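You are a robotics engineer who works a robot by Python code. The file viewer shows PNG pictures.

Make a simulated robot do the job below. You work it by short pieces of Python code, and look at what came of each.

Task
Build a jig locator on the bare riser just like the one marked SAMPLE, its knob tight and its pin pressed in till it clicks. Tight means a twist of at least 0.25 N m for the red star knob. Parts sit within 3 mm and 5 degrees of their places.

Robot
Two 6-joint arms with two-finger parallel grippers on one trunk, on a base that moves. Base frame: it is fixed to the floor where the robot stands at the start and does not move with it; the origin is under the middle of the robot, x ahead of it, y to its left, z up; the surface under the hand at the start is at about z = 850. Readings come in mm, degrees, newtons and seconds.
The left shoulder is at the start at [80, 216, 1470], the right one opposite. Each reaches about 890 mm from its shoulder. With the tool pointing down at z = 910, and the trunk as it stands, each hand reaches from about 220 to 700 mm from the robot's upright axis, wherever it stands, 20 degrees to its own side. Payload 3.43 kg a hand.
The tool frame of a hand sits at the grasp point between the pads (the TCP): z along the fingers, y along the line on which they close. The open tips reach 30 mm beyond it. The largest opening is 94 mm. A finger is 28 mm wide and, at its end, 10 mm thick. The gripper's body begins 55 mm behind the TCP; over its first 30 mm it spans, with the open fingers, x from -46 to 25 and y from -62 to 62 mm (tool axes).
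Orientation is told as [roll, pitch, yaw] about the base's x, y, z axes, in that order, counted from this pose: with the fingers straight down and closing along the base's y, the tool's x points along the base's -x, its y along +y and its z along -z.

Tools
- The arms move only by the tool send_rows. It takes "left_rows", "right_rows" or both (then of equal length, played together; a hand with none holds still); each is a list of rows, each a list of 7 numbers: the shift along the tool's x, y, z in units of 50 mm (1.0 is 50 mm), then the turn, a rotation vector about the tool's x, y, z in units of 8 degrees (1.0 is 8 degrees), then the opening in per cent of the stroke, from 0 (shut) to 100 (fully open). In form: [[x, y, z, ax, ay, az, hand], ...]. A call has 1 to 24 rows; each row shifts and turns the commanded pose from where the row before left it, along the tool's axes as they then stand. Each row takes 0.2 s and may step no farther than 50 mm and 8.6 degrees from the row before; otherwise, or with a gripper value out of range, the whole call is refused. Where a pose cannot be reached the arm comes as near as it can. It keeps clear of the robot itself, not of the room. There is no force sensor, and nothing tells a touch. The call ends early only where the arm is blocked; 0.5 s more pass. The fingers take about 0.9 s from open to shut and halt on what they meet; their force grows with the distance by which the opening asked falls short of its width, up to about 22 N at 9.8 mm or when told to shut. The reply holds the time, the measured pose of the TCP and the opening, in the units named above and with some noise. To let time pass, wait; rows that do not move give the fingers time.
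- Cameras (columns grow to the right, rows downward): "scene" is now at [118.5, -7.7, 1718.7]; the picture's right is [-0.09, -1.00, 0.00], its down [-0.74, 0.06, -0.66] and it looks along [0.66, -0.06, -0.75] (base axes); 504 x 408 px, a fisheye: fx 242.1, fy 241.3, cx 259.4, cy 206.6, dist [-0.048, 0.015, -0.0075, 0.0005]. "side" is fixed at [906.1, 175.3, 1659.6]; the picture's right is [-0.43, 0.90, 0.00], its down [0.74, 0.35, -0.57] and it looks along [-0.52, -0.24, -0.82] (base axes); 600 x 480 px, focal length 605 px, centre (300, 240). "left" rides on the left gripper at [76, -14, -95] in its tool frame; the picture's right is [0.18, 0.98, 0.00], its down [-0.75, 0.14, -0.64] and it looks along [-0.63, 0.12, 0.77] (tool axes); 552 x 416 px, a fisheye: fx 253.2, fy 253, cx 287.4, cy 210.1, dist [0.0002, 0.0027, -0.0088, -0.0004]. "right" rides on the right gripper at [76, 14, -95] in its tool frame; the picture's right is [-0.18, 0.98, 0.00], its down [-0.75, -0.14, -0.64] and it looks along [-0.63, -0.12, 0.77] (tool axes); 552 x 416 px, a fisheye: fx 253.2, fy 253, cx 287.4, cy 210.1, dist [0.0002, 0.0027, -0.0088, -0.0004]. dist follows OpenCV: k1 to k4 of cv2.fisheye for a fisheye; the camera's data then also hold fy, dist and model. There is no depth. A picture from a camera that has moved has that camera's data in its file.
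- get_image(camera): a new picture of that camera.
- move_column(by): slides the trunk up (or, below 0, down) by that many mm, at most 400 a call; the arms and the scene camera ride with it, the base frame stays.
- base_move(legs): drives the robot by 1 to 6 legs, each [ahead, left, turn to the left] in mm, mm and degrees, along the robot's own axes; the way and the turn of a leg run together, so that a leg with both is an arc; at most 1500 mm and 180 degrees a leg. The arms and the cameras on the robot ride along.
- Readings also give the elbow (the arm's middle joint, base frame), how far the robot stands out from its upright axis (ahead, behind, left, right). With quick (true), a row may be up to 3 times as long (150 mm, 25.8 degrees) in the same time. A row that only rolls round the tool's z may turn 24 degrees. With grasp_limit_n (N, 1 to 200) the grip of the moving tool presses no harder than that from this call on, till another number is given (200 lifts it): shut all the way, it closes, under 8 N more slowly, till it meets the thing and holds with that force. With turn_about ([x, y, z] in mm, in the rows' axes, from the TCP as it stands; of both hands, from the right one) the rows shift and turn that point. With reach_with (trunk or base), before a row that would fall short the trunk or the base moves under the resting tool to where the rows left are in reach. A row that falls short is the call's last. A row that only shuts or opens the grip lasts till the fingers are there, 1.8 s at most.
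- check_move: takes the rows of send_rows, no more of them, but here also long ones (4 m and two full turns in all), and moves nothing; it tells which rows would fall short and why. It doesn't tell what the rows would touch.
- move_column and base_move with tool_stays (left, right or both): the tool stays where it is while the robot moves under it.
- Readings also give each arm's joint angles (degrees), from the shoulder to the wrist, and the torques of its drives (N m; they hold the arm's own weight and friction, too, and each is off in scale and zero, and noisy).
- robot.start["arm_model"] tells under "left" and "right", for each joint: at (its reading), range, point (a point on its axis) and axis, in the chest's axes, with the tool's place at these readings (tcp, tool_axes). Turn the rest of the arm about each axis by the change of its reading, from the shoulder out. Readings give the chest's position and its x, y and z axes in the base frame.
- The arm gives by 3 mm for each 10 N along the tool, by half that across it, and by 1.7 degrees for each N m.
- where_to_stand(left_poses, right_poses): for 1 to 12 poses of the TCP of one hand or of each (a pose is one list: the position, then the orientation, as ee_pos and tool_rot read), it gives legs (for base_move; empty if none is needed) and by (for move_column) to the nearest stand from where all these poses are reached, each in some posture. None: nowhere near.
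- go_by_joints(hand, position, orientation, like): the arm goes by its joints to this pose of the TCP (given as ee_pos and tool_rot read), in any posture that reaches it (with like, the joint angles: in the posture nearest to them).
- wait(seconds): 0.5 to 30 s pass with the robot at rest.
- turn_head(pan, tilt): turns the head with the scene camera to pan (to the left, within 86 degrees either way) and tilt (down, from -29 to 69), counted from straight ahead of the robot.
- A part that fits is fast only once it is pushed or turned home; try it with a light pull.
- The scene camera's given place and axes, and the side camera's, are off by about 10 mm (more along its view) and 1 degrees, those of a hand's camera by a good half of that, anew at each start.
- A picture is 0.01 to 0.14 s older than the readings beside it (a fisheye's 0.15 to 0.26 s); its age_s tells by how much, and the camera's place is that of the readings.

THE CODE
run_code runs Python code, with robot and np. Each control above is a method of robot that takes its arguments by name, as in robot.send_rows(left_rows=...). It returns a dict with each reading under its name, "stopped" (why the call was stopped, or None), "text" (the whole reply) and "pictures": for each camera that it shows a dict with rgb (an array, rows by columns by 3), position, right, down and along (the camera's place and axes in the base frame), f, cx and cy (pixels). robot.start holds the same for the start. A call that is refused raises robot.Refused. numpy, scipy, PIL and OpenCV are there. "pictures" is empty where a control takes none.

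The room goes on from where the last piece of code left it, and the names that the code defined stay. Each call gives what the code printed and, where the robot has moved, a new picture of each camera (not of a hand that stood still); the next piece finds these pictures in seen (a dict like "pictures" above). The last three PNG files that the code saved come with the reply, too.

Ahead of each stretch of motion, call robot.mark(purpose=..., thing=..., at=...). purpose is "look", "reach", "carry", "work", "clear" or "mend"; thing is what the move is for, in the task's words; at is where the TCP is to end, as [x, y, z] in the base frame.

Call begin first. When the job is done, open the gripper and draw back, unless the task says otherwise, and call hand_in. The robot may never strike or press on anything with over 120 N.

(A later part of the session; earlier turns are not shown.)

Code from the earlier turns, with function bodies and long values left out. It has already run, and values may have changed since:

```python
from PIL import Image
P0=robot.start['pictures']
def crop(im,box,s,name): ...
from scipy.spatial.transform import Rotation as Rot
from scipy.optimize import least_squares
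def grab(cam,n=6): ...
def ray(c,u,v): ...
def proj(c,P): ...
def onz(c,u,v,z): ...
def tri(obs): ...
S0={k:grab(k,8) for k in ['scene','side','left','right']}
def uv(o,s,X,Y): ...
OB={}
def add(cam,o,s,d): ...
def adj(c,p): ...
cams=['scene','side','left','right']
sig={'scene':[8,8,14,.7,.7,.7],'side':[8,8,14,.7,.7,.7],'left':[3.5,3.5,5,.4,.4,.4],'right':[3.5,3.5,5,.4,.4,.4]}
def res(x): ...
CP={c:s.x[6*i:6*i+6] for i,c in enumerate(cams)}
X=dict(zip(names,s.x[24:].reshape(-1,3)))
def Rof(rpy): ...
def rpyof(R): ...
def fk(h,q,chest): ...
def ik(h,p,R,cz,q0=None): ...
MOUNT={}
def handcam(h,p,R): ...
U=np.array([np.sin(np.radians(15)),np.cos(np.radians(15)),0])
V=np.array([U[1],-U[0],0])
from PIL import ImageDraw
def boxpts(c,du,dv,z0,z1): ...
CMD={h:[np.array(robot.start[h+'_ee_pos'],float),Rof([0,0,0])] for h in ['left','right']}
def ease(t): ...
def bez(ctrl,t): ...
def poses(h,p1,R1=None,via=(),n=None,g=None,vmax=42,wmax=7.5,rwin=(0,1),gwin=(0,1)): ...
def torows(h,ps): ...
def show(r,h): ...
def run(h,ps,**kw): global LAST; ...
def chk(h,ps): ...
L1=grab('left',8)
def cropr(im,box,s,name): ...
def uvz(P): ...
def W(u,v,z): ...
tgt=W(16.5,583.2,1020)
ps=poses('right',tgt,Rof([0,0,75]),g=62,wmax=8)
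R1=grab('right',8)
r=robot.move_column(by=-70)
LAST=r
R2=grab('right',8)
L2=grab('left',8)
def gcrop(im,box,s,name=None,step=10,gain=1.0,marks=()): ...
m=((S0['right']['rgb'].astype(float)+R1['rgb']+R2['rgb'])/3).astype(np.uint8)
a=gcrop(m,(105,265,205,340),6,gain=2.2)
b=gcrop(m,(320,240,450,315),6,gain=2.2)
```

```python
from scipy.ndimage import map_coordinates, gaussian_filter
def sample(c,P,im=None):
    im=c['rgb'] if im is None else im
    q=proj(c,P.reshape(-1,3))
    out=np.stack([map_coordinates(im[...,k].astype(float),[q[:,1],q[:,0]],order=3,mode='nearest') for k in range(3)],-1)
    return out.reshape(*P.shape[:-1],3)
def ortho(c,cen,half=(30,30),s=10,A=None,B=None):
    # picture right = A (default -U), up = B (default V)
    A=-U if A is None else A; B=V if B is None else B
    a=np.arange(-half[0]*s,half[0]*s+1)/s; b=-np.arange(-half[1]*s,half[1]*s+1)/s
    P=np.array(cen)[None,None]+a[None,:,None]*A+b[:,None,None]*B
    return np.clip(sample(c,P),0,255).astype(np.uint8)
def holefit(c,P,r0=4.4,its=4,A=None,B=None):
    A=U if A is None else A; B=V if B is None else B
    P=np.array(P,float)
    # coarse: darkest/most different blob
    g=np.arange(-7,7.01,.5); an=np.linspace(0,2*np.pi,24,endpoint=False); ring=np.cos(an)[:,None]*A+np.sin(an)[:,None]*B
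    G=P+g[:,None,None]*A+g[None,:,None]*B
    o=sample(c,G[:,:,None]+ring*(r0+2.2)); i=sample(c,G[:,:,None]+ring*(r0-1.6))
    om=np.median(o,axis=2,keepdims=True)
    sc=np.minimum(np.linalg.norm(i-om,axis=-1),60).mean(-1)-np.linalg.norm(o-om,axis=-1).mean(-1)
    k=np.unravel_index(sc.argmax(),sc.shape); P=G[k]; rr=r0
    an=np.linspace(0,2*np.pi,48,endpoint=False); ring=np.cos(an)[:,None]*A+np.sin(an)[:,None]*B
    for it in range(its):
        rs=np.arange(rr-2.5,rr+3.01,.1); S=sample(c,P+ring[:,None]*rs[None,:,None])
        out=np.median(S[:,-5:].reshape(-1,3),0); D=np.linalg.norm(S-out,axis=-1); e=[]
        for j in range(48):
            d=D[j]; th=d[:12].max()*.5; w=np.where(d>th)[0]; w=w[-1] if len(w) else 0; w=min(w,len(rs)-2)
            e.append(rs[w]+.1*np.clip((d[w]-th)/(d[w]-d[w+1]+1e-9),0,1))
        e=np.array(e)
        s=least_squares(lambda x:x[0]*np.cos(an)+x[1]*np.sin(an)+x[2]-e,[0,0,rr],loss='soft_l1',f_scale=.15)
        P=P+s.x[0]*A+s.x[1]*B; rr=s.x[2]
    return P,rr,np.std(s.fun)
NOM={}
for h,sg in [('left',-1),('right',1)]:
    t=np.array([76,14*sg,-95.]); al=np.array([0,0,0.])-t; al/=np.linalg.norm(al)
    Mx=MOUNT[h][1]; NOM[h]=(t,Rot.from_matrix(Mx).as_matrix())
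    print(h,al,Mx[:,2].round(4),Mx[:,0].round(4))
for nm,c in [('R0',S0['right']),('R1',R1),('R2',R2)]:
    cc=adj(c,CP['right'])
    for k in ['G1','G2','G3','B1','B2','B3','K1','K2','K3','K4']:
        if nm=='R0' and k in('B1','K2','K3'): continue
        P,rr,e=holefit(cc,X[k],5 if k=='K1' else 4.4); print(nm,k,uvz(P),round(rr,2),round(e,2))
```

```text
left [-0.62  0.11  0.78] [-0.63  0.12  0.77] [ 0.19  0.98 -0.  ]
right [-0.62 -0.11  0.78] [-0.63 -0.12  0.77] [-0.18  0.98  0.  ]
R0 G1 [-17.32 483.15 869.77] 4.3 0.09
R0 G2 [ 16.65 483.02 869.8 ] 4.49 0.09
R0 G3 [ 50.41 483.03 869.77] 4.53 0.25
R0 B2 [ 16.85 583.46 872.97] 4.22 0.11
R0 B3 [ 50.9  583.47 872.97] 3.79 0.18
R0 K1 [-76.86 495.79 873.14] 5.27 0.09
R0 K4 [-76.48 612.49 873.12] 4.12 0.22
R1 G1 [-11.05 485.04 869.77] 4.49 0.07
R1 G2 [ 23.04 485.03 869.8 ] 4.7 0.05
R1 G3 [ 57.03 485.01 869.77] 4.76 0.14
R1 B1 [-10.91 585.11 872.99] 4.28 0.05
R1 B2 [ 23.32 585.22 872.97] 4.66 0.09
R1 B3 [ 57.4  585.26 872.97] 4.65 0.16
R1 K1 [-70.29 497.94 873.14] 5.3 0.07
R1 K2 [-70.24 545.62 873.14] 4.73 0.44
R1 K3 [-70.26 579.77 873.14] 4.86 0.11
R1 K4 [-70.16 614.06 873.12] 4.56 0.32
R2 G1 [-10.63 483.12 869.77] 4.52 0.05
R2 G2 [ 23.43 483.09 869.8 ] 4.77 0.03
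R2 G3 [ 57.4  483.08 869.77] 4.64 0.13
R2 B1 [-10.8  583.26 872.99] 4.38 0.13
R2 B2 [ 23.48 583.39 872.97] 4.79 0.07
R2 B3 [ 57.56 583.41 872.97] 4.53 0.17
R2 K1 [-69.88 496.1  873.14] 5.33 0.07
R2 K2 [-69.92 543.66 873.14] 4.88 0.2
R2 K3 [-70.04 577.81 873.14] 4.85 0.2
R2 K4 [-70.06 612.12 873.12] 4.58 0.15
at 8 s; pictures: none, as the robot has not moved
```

```python
def nomR(sg):
    al=np.array([-0.6305,-0.1175*sg,0.7672]); al/=np.linalg.norm(al)
    ri=np.array([-0.1175*sg,0.6305,0]); ri/=np.linalg.norm(ri); return np.c_[ri,np.cross(al,ri),al]
NOM={'right':(np.array([76,14,-95.]),nomR(1)),'left':(np.array([76,-14,-95.]),nomR(-1))}
def toolpose(h,c,rd,cmd=None):
    Rc=Rot.from_matrix(np.c_[c['right'],c['down'],c['along']]).as_matrix(); Ra=Rc@NOM[h][1].T; pa=c['position']-Ra@NOM[h][0]
    Rb=Rof(rd[h+'_tool_rot']); pb=np.array(rd[h+'_ee_pos'])
    print('   camtool',pa,rpyof(Ra),'read',pb,rpyof(Rb))
    return (pa+pb)/2, Rot.from_matrix([Ra,Rb]).mean().as_matrix()
VW={}
def addview(n,h,c,rd):
    VW[n]=dict(h=h,c=c,pose=toolpose(h,c,rd) if h in('left','right') else None,obs={})
L1['rd']={'left_ee_pos':[576.1,327.1,1110.7],'left_tool_rot':[0,-45,-24.9]}
addview('R0','right',S0['right'],robot.start); addview('R1','right',R1,R1['rd']); addview('R2','right',R2,R2['rd'])
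addview('L0','left',S0['left'],robot.start); addview('L1','left',L1,L1['rd']); addview('L2','left',L2,L2['rd'])
addview('side','side',S0['side'],None); addview('scene','scene',S0['scene'],None)
mp={'right':'R0','left':'L0','side':'side','scene':'scene'}
for k,o in OB.items():
    for c,u,v in o: VW[mp[c]]['obs'][k]=(u,v,1.0 if k in('KN','ST','BT') else .35)
HOLES=['G1','G2','G3','B1','B2','B3','K1','K2','K3','K4']
for n in ['R0','R1','R2','L0','side']:
    h=VW[n]['h']; cc=adj(VW[n]['c'],CP[h])
    for k in HOLES:
        if n=='R0' and k in('B1','K2','K3'): continue
        P,rr,e=holefit(cc,X[k],5 if k=='K1' else 4.4); q=proj(cc,P)[0]
        VW[n]['obs'][k]=(q[0],q[1],.12+e*.8)
def addobs(n,o,s,d,sg=.35,rot=None):
    for k,(a,b) in d.items():
        if rot: a=rot[0]*s-1-a; b=rot[1]*s-1-b
        VW[n]['obs'][k]=(*uv(o,s,a,b),sg)
addobs('side',(280,335),7,dict(D1t=(398,158),St=(560,228),D2t=(708,397)),.5)
addobs('L2',(80,10),7,dict(T1=(1004,336),T2=(548,376),T3=(429,252),D2t=(612,172),D1t=(916,165),St=(812,44),RA=(910,733),RB=(437,836),RD=(264,541)),.4,rot=(160,140))
addobs('R1',(0,0),2,dict(M2=(831,293),M3=(370,371),RC=(598,499)),.5)
addobs('R2',(0,0),2,dict(M2=(885,354),M3=(336,438)),.5)
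GF=[] # gripper features: (name,side,width,u,v)
def gf(n,sd_,w,o,s,a,b): GF.append((n,sd_,w,*uv(o,s,a,b)))
for n,l,r_ in [('F',(349,186),(123,54)),('S',(103,420),(375,215)),('N',(418,597),(164,490))]:
    gf(n,-1,58.1,(175,140),7,*l); gf(n,1,58.1,(310,140),7,*r_)
gf('Bk',-1,58.1,(175,140),7,441,428)
for n,l,r_ in [('F',(360,228),(92,28)),('S',(121,453),(382,186)),('N',(430,628),(151,455)),('Bk',(476,457),(100,300))]:
    gf(n,-1,94.,(145,140),7,*l); gf(n,1,94.,(345,140),7,*r_)
for n,l,r_ in [('s1',(186,194),(521,201)),('s2',(457,196),(109,272)),('b1',(152,76),(605,30))]:
    gf(n,-1,0,(105,265),6,*l); gf(n,1,0,(320,240),6,*r_)
GP0=dict(F=[12,0,30],Bk=[-12,0,30],S=[14,14,0],N=[-14,3,-10],s1=[25,38,-62],s2=[25,22,-62],b1=[25,52,-55])
def mkcam(h,p,R,m):
    c={k:v for k,v in P0[h].items() if k in('f','fy','cx','cy','dist','model')}
    c['position']=p+R@(NOM[h][0]+m[:3]); c['right'],c['down'],c['along']=(R@NOM[h][1]@Rot.from_rotvec(np.radians(m[3:])).as_matrix()).T; return c
def viewcam(n,M,e):
    v=VW[n];h=v['h']
    if v['pose'] is None: c=adj(v['c'],M[h])
    else: c=mkcam(h,v['pose'][0]+e[:3],Rot.from_rotvec(np.radians(e[3:])).as_matrix()@v['pose'][1],M[h])
    c['rgb']=v['c']['rgb']; return c
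LEVEL=[['G1','G2','G3'],['B1','B2','B3'],['K1','K2','K3','K4'],['M1','M2','M3','M4'],['RA','RB','RC','RD'],['T1','T2','T3','T4'],['D1t','D2t']]
EXTRA=[lambda X:((X['D1t']+X['D2t'])/2-X['St'])[:2]/.1, lambda X:((X['T1']+X['T2']+X['T3']+X['T4'])/4-X['St'])[:2]/.3]
SOL={}
def bundle():
    global M,XW,VC,GP,EV
    cnt={}
    for v in VW.values():
        for k in v['obs']: cnt[k]=cnt.get(k,0)+1
    nm=[k for k in cnt if cnt[k]>1 or any(k in g for g in LEVEL)]
    hv=[n for n in VW if VW[n]['pose'] is not None]; gk=list(GP0)
    def init(k):
        if k in SOL: return SOL[k]
        o=[(VW[n]['c'],*VW[n]['obs'][k][:2]) for n in VW if k in VW[n]['obs']]
        return tri(o)[0] if len(o)>1 else onz(*o[0],900)
    x0=np.r_[SOL.get('_m',np.zeros(24)),np.zeros(6*len(hv)),np.ravel([GP0[k] for k in gk]),np.ravel([init(k) for k in nm])]
    def unpack(x):
        M={c:x[6*i:6*i+6] for i,c in enumerate(cams)}; i=24
        E=dict(zip(hv,x[i:i+6*len(hv)].reshape(-1,6))); i+=6*len(hv)
        G=dict(zip(gk,x[i:i+3*len(gk)].reshape(-1,3))); i+=3*len(gk)
        return M,E,G,dict(zip(nm,x[i:].reshape(-1,3)))
    def f(x,verbose=False):
        M,E,G,Xw=unpack(x); r=[M[c]/np.array(sig[c]) for c in cams]
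        for n in VW:
            e=E.get(n,np.zeros(6))
            if n in E: r.append(e/np.array([.5,.5,.5,.1,.1,.1]))
            c=viewcam(n,M,e); ks=[k for k in VW[n]['obs'] if k in Xw]
            if not ks: continue
            o=np.array([VW[n]['obs'][k] for k in ks]); d=proj(c,np.array([Xw[k] for k in ks]))-o[:,:2]
            r.append((d/o[:,2:]).ravel())
            if verbose: print(n,'rms',np.sqrt((d**2).mean()).round(2),'E',e,{k:dd.round(1).tolist() for k,dd in zip(ks,d) if np.abs(dd).max()>.7})
        c=mkcam('right',np.zeros(3),np.eye(3),M['right'])
        Pg=np.array([[G[n][0],s*(w/2+G[n][1]),G[n][2]] for n,s,w,u,v in GF]); d=proj(c,Pg)-np.array([g[3:] for g in GF]); r.append(d.ravel()/.4)
        if verbose: print('grip rms',np.sqrt((d**2).mean()))
        r.append(np.array([(G['F'][2]-30)/.7,(G['Bk'][2]-G['F'][2])/.3,(G['F'][0]+G['Bk'][0])/.3,G['F'][1]/.4,(G['Bk'][1]-G['F'][1])/.3,(G['b1'][0]-25)/2,(G['b1'][2]+55)/2,(G['s1'][0]-25)/2,(G['s1'][0]-G['s2'][0])/.1,(G['s1'][2]-G['s2'][2])/.1]))
        for g in LEVEL:
            z=np.array([Xw[k][2] for k in g if k in Xw])
            if len(z): r.append((z-z.mean())/0.1)
        for e in EXTRA: r.append(np.atleast_1d(e(Xw)))
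        return np.concatenate(r)
    s=least_squares(f,x0,loss='soft_l1',f_scale=2)
    M,EV,GP,XW=unpack(s.x); f(s.x,True); SOL.update(XW); SOL['_m']=s.x[:24]
    VC={n:viewcam(n,M,EV.get(n,np.zeros(6))) for n in VW}
    sd_=np.sqrt(np.diag(np.linalg.pinv(s.jac.T@s.jac))); Ms,_,_,Xs=unpack(sd_)
    for c in cams: print(c,M[c],'+-',Ms[c])
    print(GP)
    for k in nm: print(k,uvz(XW[k]),'+-',Xs[k])
bundle()
```

```text
camtool [ 440.99 -295.46 1000.2 ] [-0.04 -0.07 -0.07] read [ 440.8 -294.9  998.7] [ 0.1 -0.1  0. ]
   camtool [ 568.25 -136.   1021.68] [ 0.05 -0.14 74.94] read [ 567.5 -134.9 1021.2] [-0.1 -0.2 75. ]
   camtool [ 567.56 -134.76  952.15] [-0.13 -0.24 74.87] read [ 568.1 -133.5  952.3] [-0.2 -0.2 74.9]
   camtool [ 446.34  113.33 1000.76] [ 0.03 -0.04  0.14] read [445.9 112.8 999.9] [-0.1  0.1  0. ]
   camtool [ 576.31  325.29 1109.39] [ -0.18 -45.17 -24.75] read [ 576.1  327.1 1110.7] [ -0.  -45.  -24.9]
   camtool [ 577.95  324.91 1040.91] [ -0.1  -45.03 -24.71] read [ 576.7  325.4 1040.2] [ -0.  -45.2 -24.8]
R0 rms 0.16 E [ 0.32  0.62  0.03  0.   -0.02 -0.04] {}
R1 rms 0.17 E [-0.38 -0.12  0.02  0.    0.08 -0.04] {}
R2 rms 0.1 E [ 0.24 -0.89  0.17 -0.04 -0.04  0.06] {}
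L0 rms 0.24 E [ 0.21  0.13 -0.33  0.06 -0.   -0.02] {'BT': [-1.0, 0.0]}
L2 rms 0.21 E [-0.43  0.1   0.09 -0.05  0.06 -0.04] {}
side rms 0.18 E [0. 0. 0. 0. 0. 0.] {}
scene rms 0.28 E [0. 0. 0. 0. 0. 0.] {'RC': [-0.8, -0.2]}
grip rms 0.3463792654186452
scene [-1.7  -4.2  -3.36  0.23 -0.88 -0.09] +- [5.7  5.95 4.22 0.34 0.32 0.24]
side [ 7.57  2.57  0.69  0.38 -0.1  -0.08] +- [3.27 2.8  2.72 0.17 0.19 0.13]
left [ 0.59  2.36 -2.94  0.56 -0.16 -0.08] +- [1.14 1.46 1.16 0.2  0.16 0.13]
right [ 1.82  5.15 -3.18  0.1   0.15  0.39] +- [0.54 0.33 0.82 0.13 0.12 0.06]
{'F': array([13.41,  1.13, 29.68]), 'Bk': array([-13.29,   0.97,  29.79]), 'S': array([13.73, 14.57,  0.51]), 'N': array([-11.69,  -1.04,   5.34]), 's1': array([ 23.98,  39.65, -64.17]), 's2': array([ 23.98,  21.75, -64.15]), 'b1': array([ 23.41,  46.99, -55.56])}
G1 [-13.   479.6  873.48] +- [0.44 0.51 0.95]
G2 [ 20.84 479.55 873.49] +- [0.44 0.57 0.95]
G3 [ 54.58 479.51 873.46] +- [0.46 0.64 0.95]
B2 [ 21.11 579.23 876.35] +- [0.46 0.56 0.97]
B3 [ 54.89 579.2  876.35] +- [0.49 0.63 0.97]
K1 [-71.96 492.31 876.29] +- [0.45 0.47 0.96]
K4 [-71.77 608.07 876.3 ] +- [0.5  0.52 0.97]
ST [-123.1   614.05  930.02] +- [1.19 1.03 1.47]
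BT [-123.16  554.16  909.39] +- [1.11 0.95 1.63]
M2 [ 84.93 429.74 855.96] +- [0.57 0.78 1.03]
RC [224.67 600.14 867.42] +- [0.76 1.09 1.05]
T4 [226.73 580.5  939.6 ] +- [0.77 1.16 0.98]
RA [224.62 518.37 867.41] +- [0.72 1.16 1.05]
B1 [-12.84 579.17 876.34] +- [0.45 0.51 0.97]
K2 [-71.83 539.92 876.31] +- [0.45 0.5  0.97]
K3 [-71.84 573.96 876.3 ] +- [0.46 0.5  0.97]
M3 [ 85.99 727.93 855.96] +- [0.9  0.83 1.03]
KN [-10.57 678.31 884.69] +- [1.34 1.56 2.11]
RB [326.29 518.52 867.44] +- [0.83 1.34 1.05]
T1 [226.58 537.88 939.57] +- [0.77 1.19 0.98]
T2 [324.55 538.8  939.61] +- [0.88 1.36 0.98]
T3 [324.63 580.85 939.57] +- [0.93 1.36 0.98]
D2t [309.1  559.59 962.77] +- [0.88 1.35 1.02]
D1t [241.72 559.45 962.75] +- [0.81 1.25 1.03]
St [275.43 559.52 983.95] +- [0.77 1.24 1.06]
RD [326.62 600.4  867.43] +- [0.94 1.33 1.05]
M1 [-182.29  430.35  855.95] +- [1.06 1.01 1.04]
M4 [-181.33  728.48  855.95] +- [0.97 1.16 1.04]
at 8 s; pictures: none, as the robot has not moved
```

```python
def og(c,cen_uvz,half=(30,30),s=8,step=10,gain=1.,marks=()):
    u0,v0,z=cen_uvz
    im=np.clip(ortho(c,W(u0,v0,z),half,s).astype(float)*gain,0,255).astype(np.uint8); I=Image.fromarray(im); d=ImageDraw.Draw(I)
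    for u in np.arange(np.ceil((u0-half[0])/step)*step,u0+half[0],step):
        x=(half[0]-(u-u0))*s; d.line([x,0,x,8],fill='yellow'); d.text((x+2,8),'%d'%u,fill='yellow')
        for v in np.arange(np.ceil((v0-half[1])/step)*step,v0+half[1],step):
            y=(half[1]-(v-v0))*s; d.ellipse([x-1,y-1,x+1,y+1],fill='cyan')
    for v in np.arange(np.ceil((v0-half[1])/step)*step,v0+half[1],step):
        y=(half[1]-(v-v0))*s; d.line([0,y,8,y],fill='yellow'); d.text((10,y-5),'%d'%v,fill='yellow')
    for (u,v,r_) in marks:
        x=(half[0]-(u-u0))*s;y=(half[1]-(v-v0))*s; d.ellipse([x-r_*s,y-r_*s,x+r_*s,y+r_*s],outline='lime')
    return np.array(I)
Image.fromarray(og(VC['R2'],(21,579,870.4),(60,50),9)).save('a.png')
Image.fromarray(og(VC['side'],(-85,560,876.3),(70,100),5)).save('b.png')
Image.fromarray(np.hstack([og(VC[n],(-10,678,886),(35,35),6) for n in ['R2','R1','side']])).save('c.png')
```

```text
at 8 s; pictures: a.png, b.png, c.png
```

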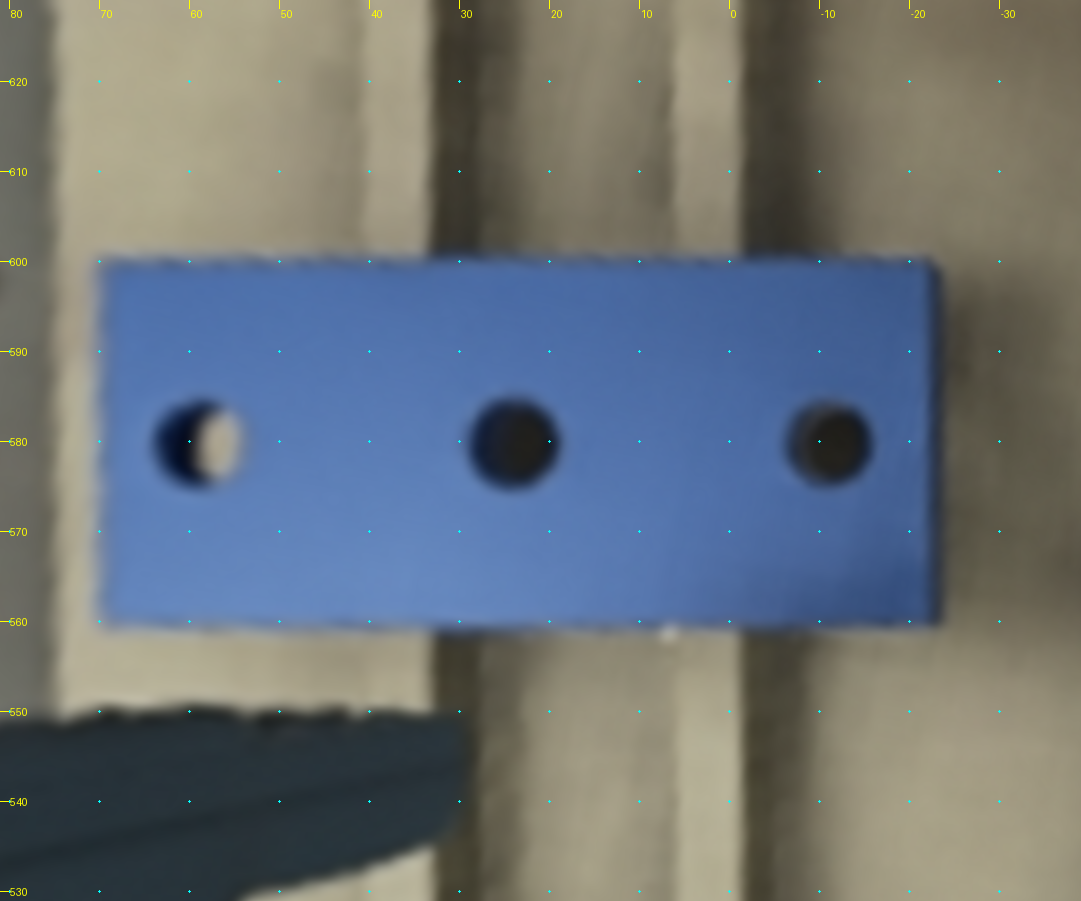

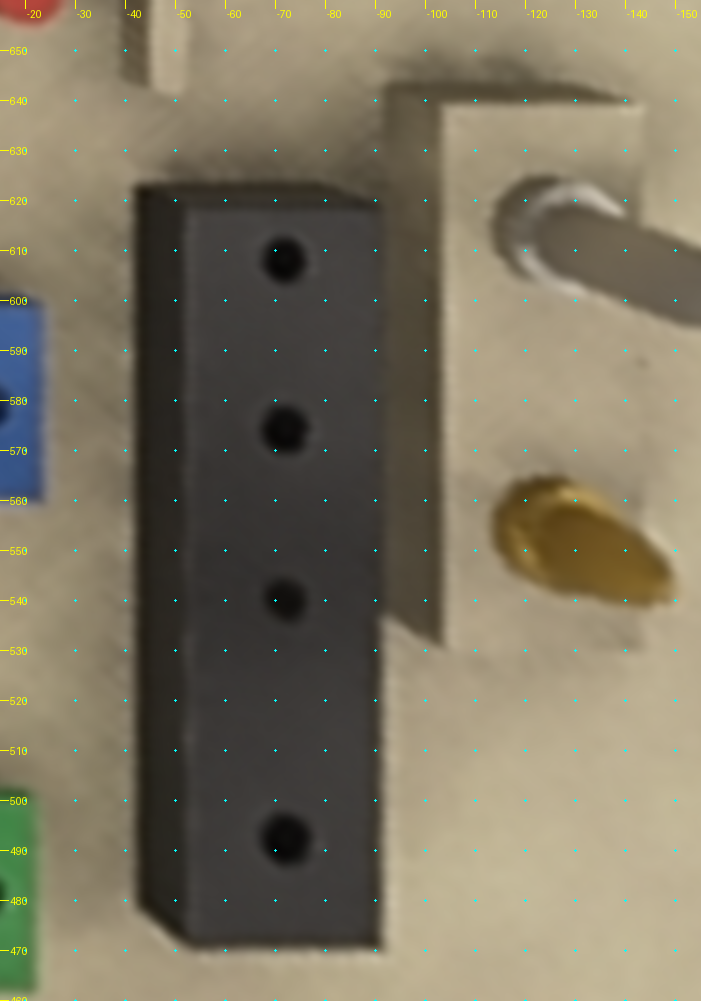

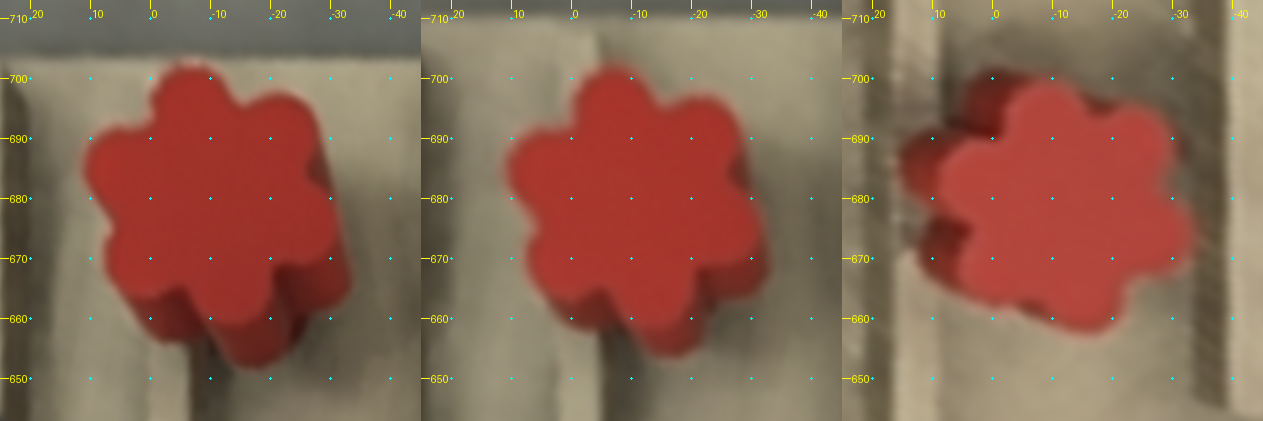

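```python
import matplotlib
matplotlib.use('Agg')
import matplotlib.pyplot as plt
fig,ax=plt.subplots(2,1,figsize=(13,9))
uu=np.arange(-20,60,.2)
for a,(v0,v1) in zip(ax,[(510,530),(610,625)]):
  for n in ['R2','side','L0','R0','R1']:
    if n=='R0' and v0>600: continue
    P=np.array([[W(u,v,870.4) for u in uu] for v in np.arange(v0,v1,2.)]); a.plot(uu,sample(VC[n],P).mean((0,2)),label=n)
  a.legend(); a.grid(); a.set_xticks(np.arange(-20,60,4))
plt.savefig('a.png')
for n in VC: print(n,uvz(VC[n]['position']))
```

```text
Traceback (most recent call last):
  File "code16", line 2, in <module>
    import matplotlib
ModuleNotFoundError: No module named 'matplotlib'
at 8 s; pictures: none, as the robot has not moved
```

```python
Image.fromarray(np.vstack([og(VC[n],(20,525,870.4),(40,7),14,step=5) for n in ['R2','side','L0','R0','R1']])).save('a.png')
for n in VC: print(n,uvz(VC[n]['position']))
```

```text
R0 [-171.96  422.14 1097.53]
R1 [ -62.12  564.08 1119.45]
R2 [ -61.53  564.07 1050.24]
L0 [ 193.7   330.94 1097.96]
L1 [ 473.96  348.55 1124.97]
L2 [ 473.11  349.45 1055.57]
side [ 410.72  826.26 1657.56]
scene [  25.06  117.05 1724.  ]
at 8 s; pictures: a.png
```

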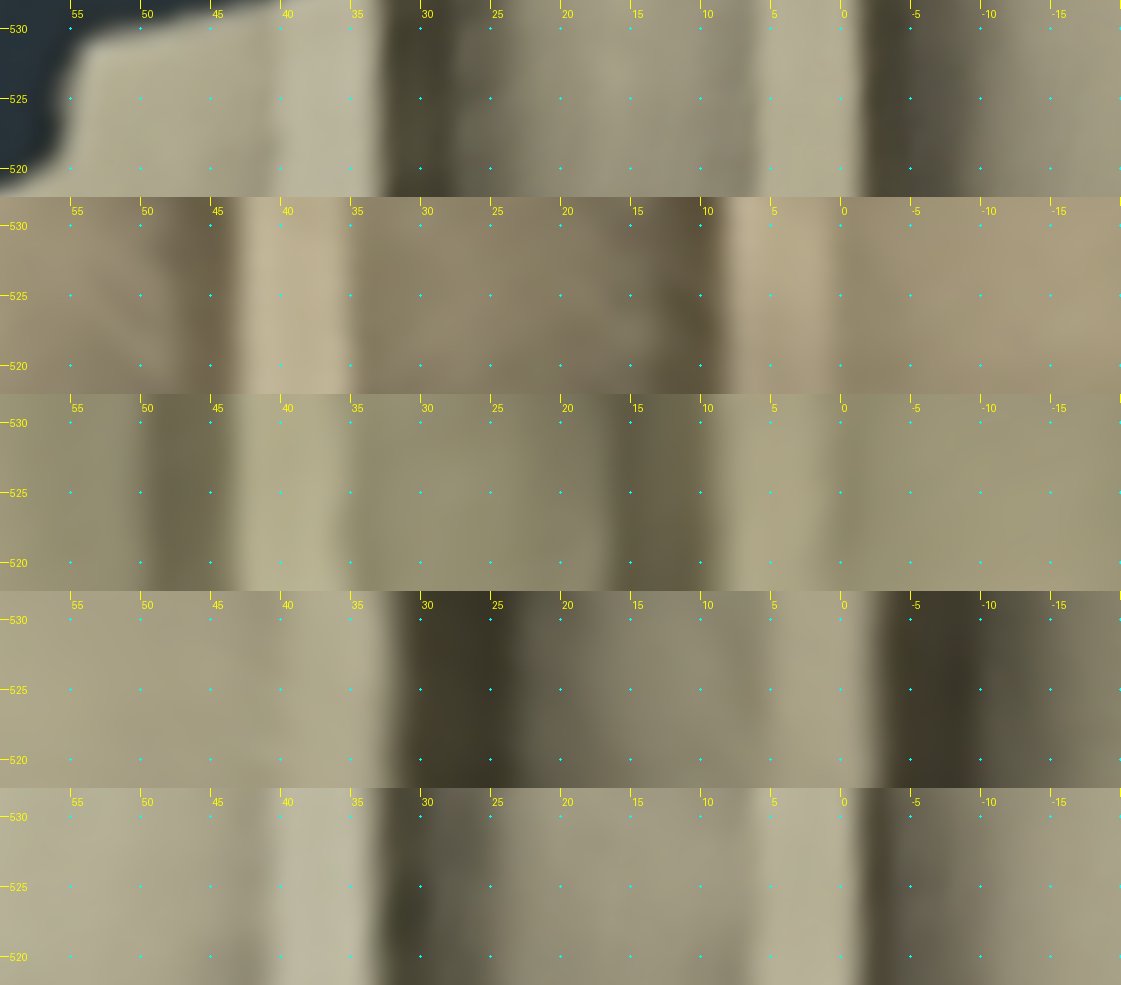

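```python
CMD['right'][0]=np.array([568.0,-135.1,952.3])
tgt=W(21.0,579.2,899.6)
ps=poses('right',tgt,via=[W(21,579.2,930)],n=5)
r=run('right',ps)
def snap(n,h='right',N=8,rd=None):
    c=grab(h,N); rd=rd or LAST; c['rd']=rd
    pose=toolpose(h,c,rd); cc=mkcam(h,*pose,M[h]); cc['rgb']=c['rgb']; cc['pose']=pose; cc['raw']=c; SN[n]=cc; return cc
SN={}
c=snap('R3')
for k in ['B1','B2','B3','G1','G2','K3','K4','K1']:
    P,rr,e=holefit(c,XW[k],5 if k=='K1' else 4.4); print(k,uvz(P),uvz(XW[k]),round(rr,2),round(e,2))
gcrop(c['rgb'],(170,60,400,270),5,'a.png')
```

```text
right t 9.1 stop None pos [564.3, -129.5, 898.5] rot [-0.2, -0.1, 74.9] w 58.0 | cmd [ 564.9  -129.62  899.6 ] [ 0.  0. 75.]
   q [-10.0, 22.4, 0.0, 78.7, 0.1, -100.9, -64.9] tau [-0.33, 15.31, -0.28, 6.71, 0.03, -0.02, -0.1] chest [0.7, -0.0, 1400.4]
   camtool [ 564.27 -129.82  899.55] [-0.13 -0.24 74.95] read [ 564.3 -129.5  898.5] [-0.2 -0.1 74.9]
B1 [-13.96 578.35 876.34] [-12.84 579.17 876.34] 4.29 0.25
B2 [ 19.5  578.37 876.35] [ 21.11 579.23 876.35] 4.75 0.07
B3 [ 53.47 578.32 876.35] [ 54.89 579.2  876.35] 4.09 0.43
G1 [-14.1  479.94 873.48] [-13.   479.6  873.48] 4.47 0.06
G2 [ 19.29 479.89 873.49] [ 20.84 479.55 873.49] 4.71 0.05
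K3 [-72.39 573.17 876.3 ] [-71.84 573.96 876.3 ] 4.86 0.74
K4 [-72.29 606.71 876.3 ] [-71.77 608.07 876.3 ] 4.56 0.13
K1 [-75.14 491.86 876.29] [-71.96 492.31 876.29] 6.86 1.53
at 9 s; pictures: scene, right, side, a.png
```

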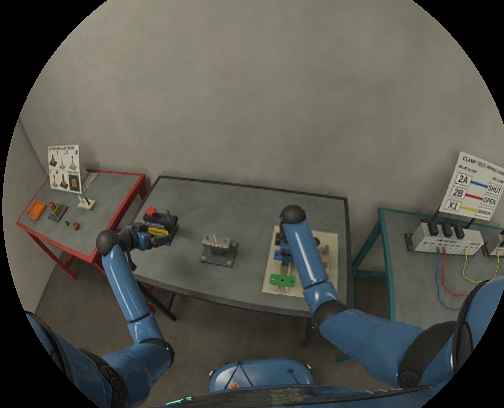

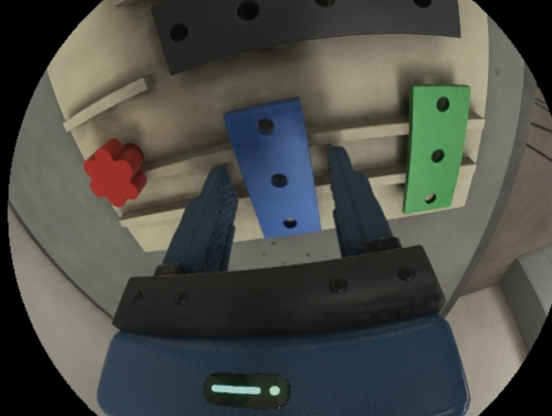

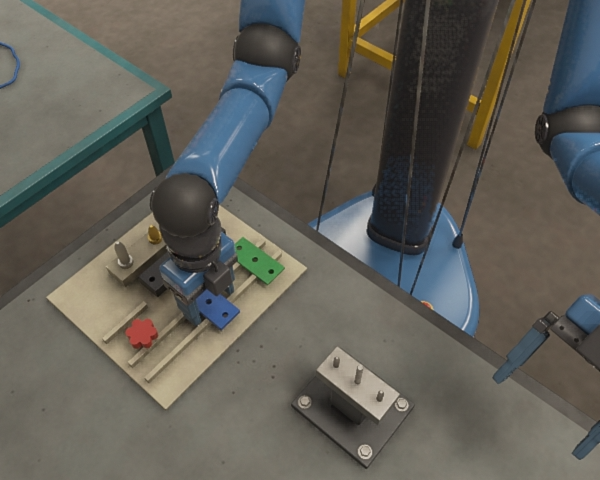

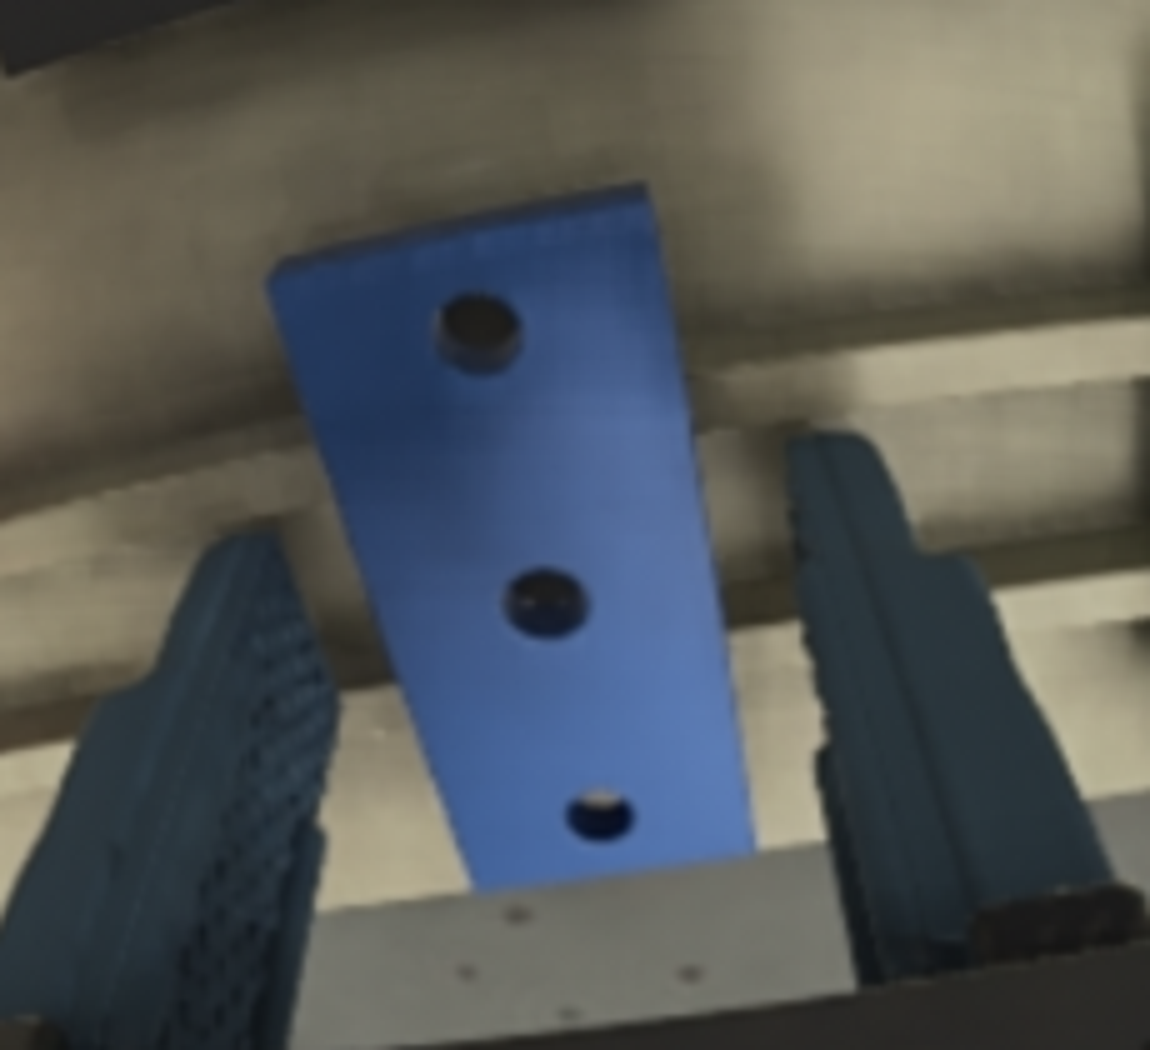

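```python
def usesnap(n,keys,h='right'):
    c=SN[n]; VW[n]=dict(h=h,c=c['raw'],pose=c['pose'],obs={})
    for k in keys:
        P,rr,e=holefit(c,XW[k],5 if k=='K1' else 4.4); q=proj(c,P)[0]; VW[n]['obs'][k]=(q[0],q[1],.12+e*.8)
usesnap('R3',['B1','B2','B3','G1','G2','G3','K4'])
bundle()
print(uvz(VW['R3']['pose'][0]+EV['R3'][:3]))
```

```text
R0 rms 0.16 E [ 0.1   0.37 -0.12 -0.03 -0.02 -0.04] {}
R1 rms 0.17 E [-0.52 -0.18 -0.18 -0.    0.07 -0.05] {}
R2 rms 0.11 E [ 0.05 -1.05 -0.15 -0.03 -0.05  0.05] {}
L0 rms 0.24 E [ 0.25  0.12 -0.35  0.06 -0.01 -0.02] {'BT': [-1.0, 0.0]}
L2 rms 0.22 E [-0.47  0.12  0.06 -0.04  0.06 -0.05] {}
side rms 0.18 E [0. 0. 0. 0. 0. 0.] {}
scene rms 0.28 E [0. 0. 0. 0. 0. 0.] {'RC': [-0.8, -0.2]}
R3 rms 0.14 E [ 0.57  0.29  1.   -0.01  0.04  0.03] {}
grip rms 0.34860795658574373
scene [-1.87 -4.3  -4.13  0.22 -0.86 -0.09] +- [5.7  5.95 4.13 0.34 0.32 0.24]
side [ 8.07  2.95  0.29  0.4  -0.12 -0.07] +- [3.23 2.78 2.58 0.17 0.19 0.12]
left [ 0.88  2.66 -2.72  0.6  -0.18 -0.08] +- [1.11 1.39 1.15 0.2  0.16 0.13]
right [ 1.66  5.08 -3.34  0.18  0.16  0.38] +- [0.5  0.33 0.81 0.12 0.11 0.06]
{'F': array([13.4 ,  1.13, 29.63]), 'Bk': array([-13.28,   0.96,  29.74]), 'S': array([13.74, 14.53,  0.37]), 'N': array([-11.66,  -1.07,   5.24]), 's1': array([ 23.97,  39.57, -64.32]), 's2': array([ 23.97,  21.71, -64.3 ]), 'b1': array([ 23.38,  46.92, -55.71])}
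G1 [-13.18 479.36 873.  ] +- [0.4  0.45 0.92]
G2 [ 20.68 479.31 873.  ] +- [0.39 0.5  0.92]
G3 [ 54.48 479.3  872.96] +- [0.4  0.57 0.92]
B2 [ 20.95 579.11 875.86] +- [0.41 0.49 0.94]
B3 [ 54.82 579.06 875.88] +- [0.43 0.56 0.94]
K1 [-72.22 492.08 875.87] +- [0.41 0.41 0.94]
K4 [-72.05 607.94 875.86] +- [0.46 0.45 0.95]
ST [-123.39  613.97  929.66] +- [1.18 1.01 1.46]
BT [-123.47  554.03  909.04] +- [1.1  0.92 1.63]
M2 [ 84.85 429.44 855.43] +- [0.52 0.71 1.  ]
RC [224.73 600.02 866.81] +- [0.71 1.01 1.02]
T4 [226.83 580.37 939.06] +- [0.73 1.08 0.96]
RA [224.73 518.17 866.81] +- [0.67 1.08 1.02]
B1 [-13.01 579.07 875.87] +- [0.4  0.45 0.94]
K2 [-72.09 539.75 875.88] +- [0.41 0.44 0.95]
K3 [-72.1  573.84 875.87] +- [0.42 0.44 0.95]
M3 [ 85.89 727.95 855.43] +- [0.83 0.77 1.01]
KN [-10.75 678.29 884.22] +- [1.32 1.55 2.1 ]
RB [326.48 518.35 866.83] +- [0.78 1.25 1.02]
T1 [226.7  537.71 939.03] +- [0.73 1.11 0.96]
T2 [324.76 538.65 939.07] +- [0.84 1.28 0.96]
T3 [324.83 580.72 939.03] +- [0.88 1.28 0.96]
D2t [309.3  559.45 962.23] +- [0.84 1.27 1.  ]
D1t [241.87 559.3  962.21] +- [0.76 1.17 1.01]
St [275.6  559.38 983.42] +- [0.73 1.16 1.04]
RD [326.78 600.29 866.82] +- [0.89 1.24 1.02]
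M1 [-182.75  430.02  855.42] +- [1.03 0.98 1.01]
M4 [-181.8   728.5   855.42] +- [0.93 1.12 1.01]
[ 21.23 579.09 900.02]
at 9 s; pictures: none, as the robot has not moved
```

```python
p,R=CMD['right']
q=p+np.array([0,0,-1.2])
r=run('right',[(q,R,62),(q,R,0)],grasp_limit_n=200)
c=snap('R4')
def intool(c,P): return c['pose'][1].T@(P-c['pose'][0])
for k in ['B1','B2','B3','G1','G2','K4']:
    P,rr,e=holefit(c,XW[k],4.4); print(k,uvz(P),uvz(XW[k]),round(rr,2),round(e,2),intool(c,P))
gcrop(c['rgb'],(170,60,400,270),5,'a.png')
```

```text
right t 10.4 stop None pos [565.3, -130.2, 897.8] rot [-0.1, -0.1, 74.9] w 39.8 | cmd [ 564.9  -129.62  898.4 ] [ 0.  0. 75.]
   q [-10.0, 22.6, 0.0, 78.3, 0.1, -100.8, -64.9] tau [-0.44, 15.57, -0.35, 6.36, 0.04, 0.09, -0.06] chest [0.5, -0.0, 1400.4]
   camtool [ 563.74 -129.7   899.47] [-0.02 -0.12 74.87] read [ 565.3 -130.2  897.8] [-0.1 -0.1 74.9]
B1 [-13.06 578.85 875.87] [-13.01 579.07 875.87] 4.44 0.14 [33.69  0.02 22.7 ]
B2 [ 20.91 578.9  875.86] [ 20.95 579.11 875.86] 4.85 0.1 [-0.28  0.04 22.77]
B3 [ 54.98 578.95 875.88] [ 54.82 579.06 875.88] 4.32 0.41 [-34.36   0.06  22.82]
G1 [-13.33 478.88 873.  ] [-13.18 479.36 873.  ] 4.55 0.07 [ 34.17 100.    25.46]
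G2 [ 20.62 478.86 873.  ] [ 20.68 479.31 873.  ] 4.75 0.06 [  0.21 100.08  25.53]
K4 [-72.56 607.8  875.86] [-72.05 607.94 875.86] 4.59 0.11 [ 93.13 -29.04  22.63]
at 10 s; pictures: scene, right, side, a.png
```

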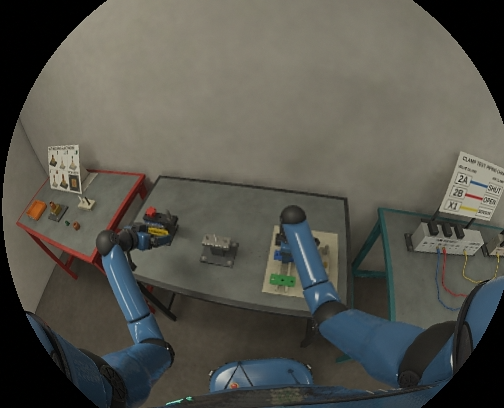

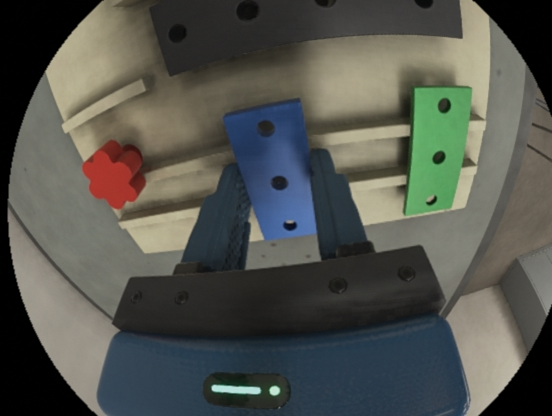

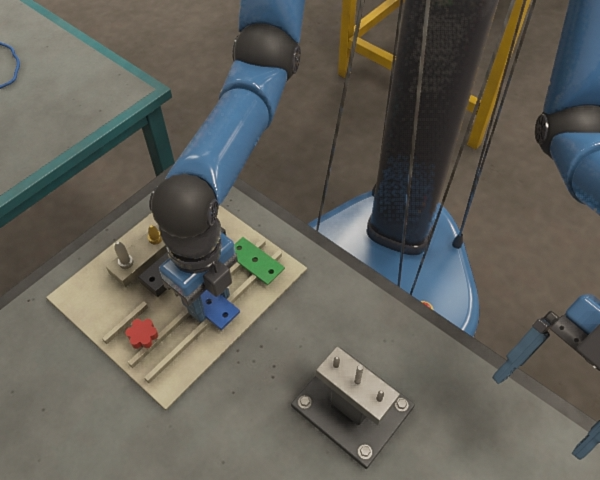

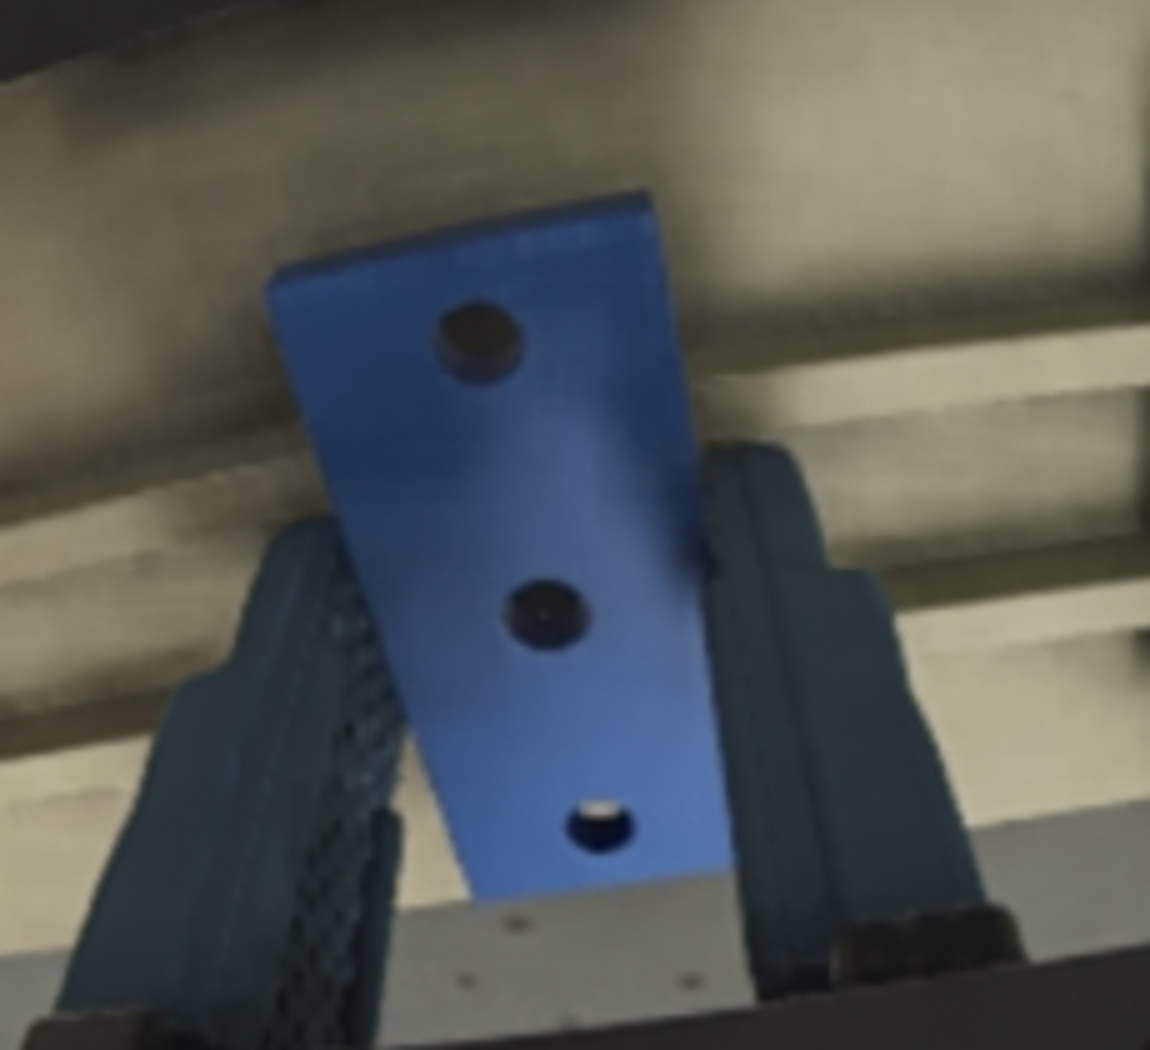

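```python
tgt=W(275.3,559.4,1022)
ps=poses('right',tgt,via=[W(21,579,1000),W(130,570,1045),W(255,560,1042)],n=13)
for p_,R_,g_ in ps: print(uvz(p_),ik('right',p_,R_,1400.4)[0].round(0))
chk('right',ps)
robot.mark(purpose='carry',thing='blue spacer plate',at=list(W(275.3,559.4,970)))
r=run('right',ps)
c=snap('R5'); l=snap('L5','left'); sd5=grab('side',8)
gcrop(c['rgb'],(170,40,400,270),5,'a.png')
cropr(l['rgb'],(60,50,200,190),8,'b.png')
crop(sd5['rgb'],(280,320,425,475),7,'c.png')
```

```text
[ 21.12 579.18 903.88] [ -10.   23.    0.   79.    0. -102.  -65.]
[ 22.79 579.01 919.05] [ -10.   23.    0.   81.    0. -104.  -65.]
[ 29.34 578.44 941.33] [ -11.   24.    0.   84.    0. -108.  -64.]
[ 44.3  577.17 966.61] [ -13.   26.    0.   85.    0. -111.  -62.]
[ 68.59 575.15 990.12] [ -15.   29.    0.   85.    0. -114.  -60.]
[  99.89  572.6  1008.82] [ -18.   32.    0.   83.    0. -115.  -57.]
[ 134.86  569.78 1021.99] [ -21.   35.    0.   80.    0. -115.  -54.]
[ 170.45  566.95 1029.99] [ -25.   39.    0.   75.    0. -114.  -50.]
[ 204.1   564.33 1033.52] [ -27.   43.    0.   68.    0. -111.  -48.]
[ 233.5   562.12 1033.3 ] [ -29.   46.    0.   61.    0. -108.  -46.]
[ 256.48  560.49 1030.12] [ -31.   49.    0.   55.    0. -104.  -44.]
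[ 270.84  559.6  1025.16] [ -32.   52.    0.   49.    0. -101.  -43.]
[ 275.3  559.4 1022. ] [ -32.   53.    0.   47.    0. -100.  -43.]
every row is in reach
right t 13.5 stop None pos [612.5, 120.4, 1021.7] rot [-0.1, -0.2, 74.9] w 39.8 | cmd [ 611.59  121.14 1022.  ] [ 0.  0. 75.]
   q [-32.3, 52.2, 0.0, 48.1, 0.1, -100.1, -42.6] tau [-0.11, 22.92, -0.27, 6.85, 0.08, -0.09, -0.12] chest [0.9, -0.0, 1400.4]
   camtool [ 610.66  120.67 1022.51] [ 0.07 -0.32 74.89] read [ 612.5  120.4 1021.7] [-0.1 -0.2 74.9]
   camtool [ 577.84  324.79 1040.38] [ -0.11 -45.02 -24.72] read [ 575.5  325.6 1039.9] [ -0.  -45.  -24.9]
at 13 s; pictures: scene, right, side, a.png, b.png, c.png
```

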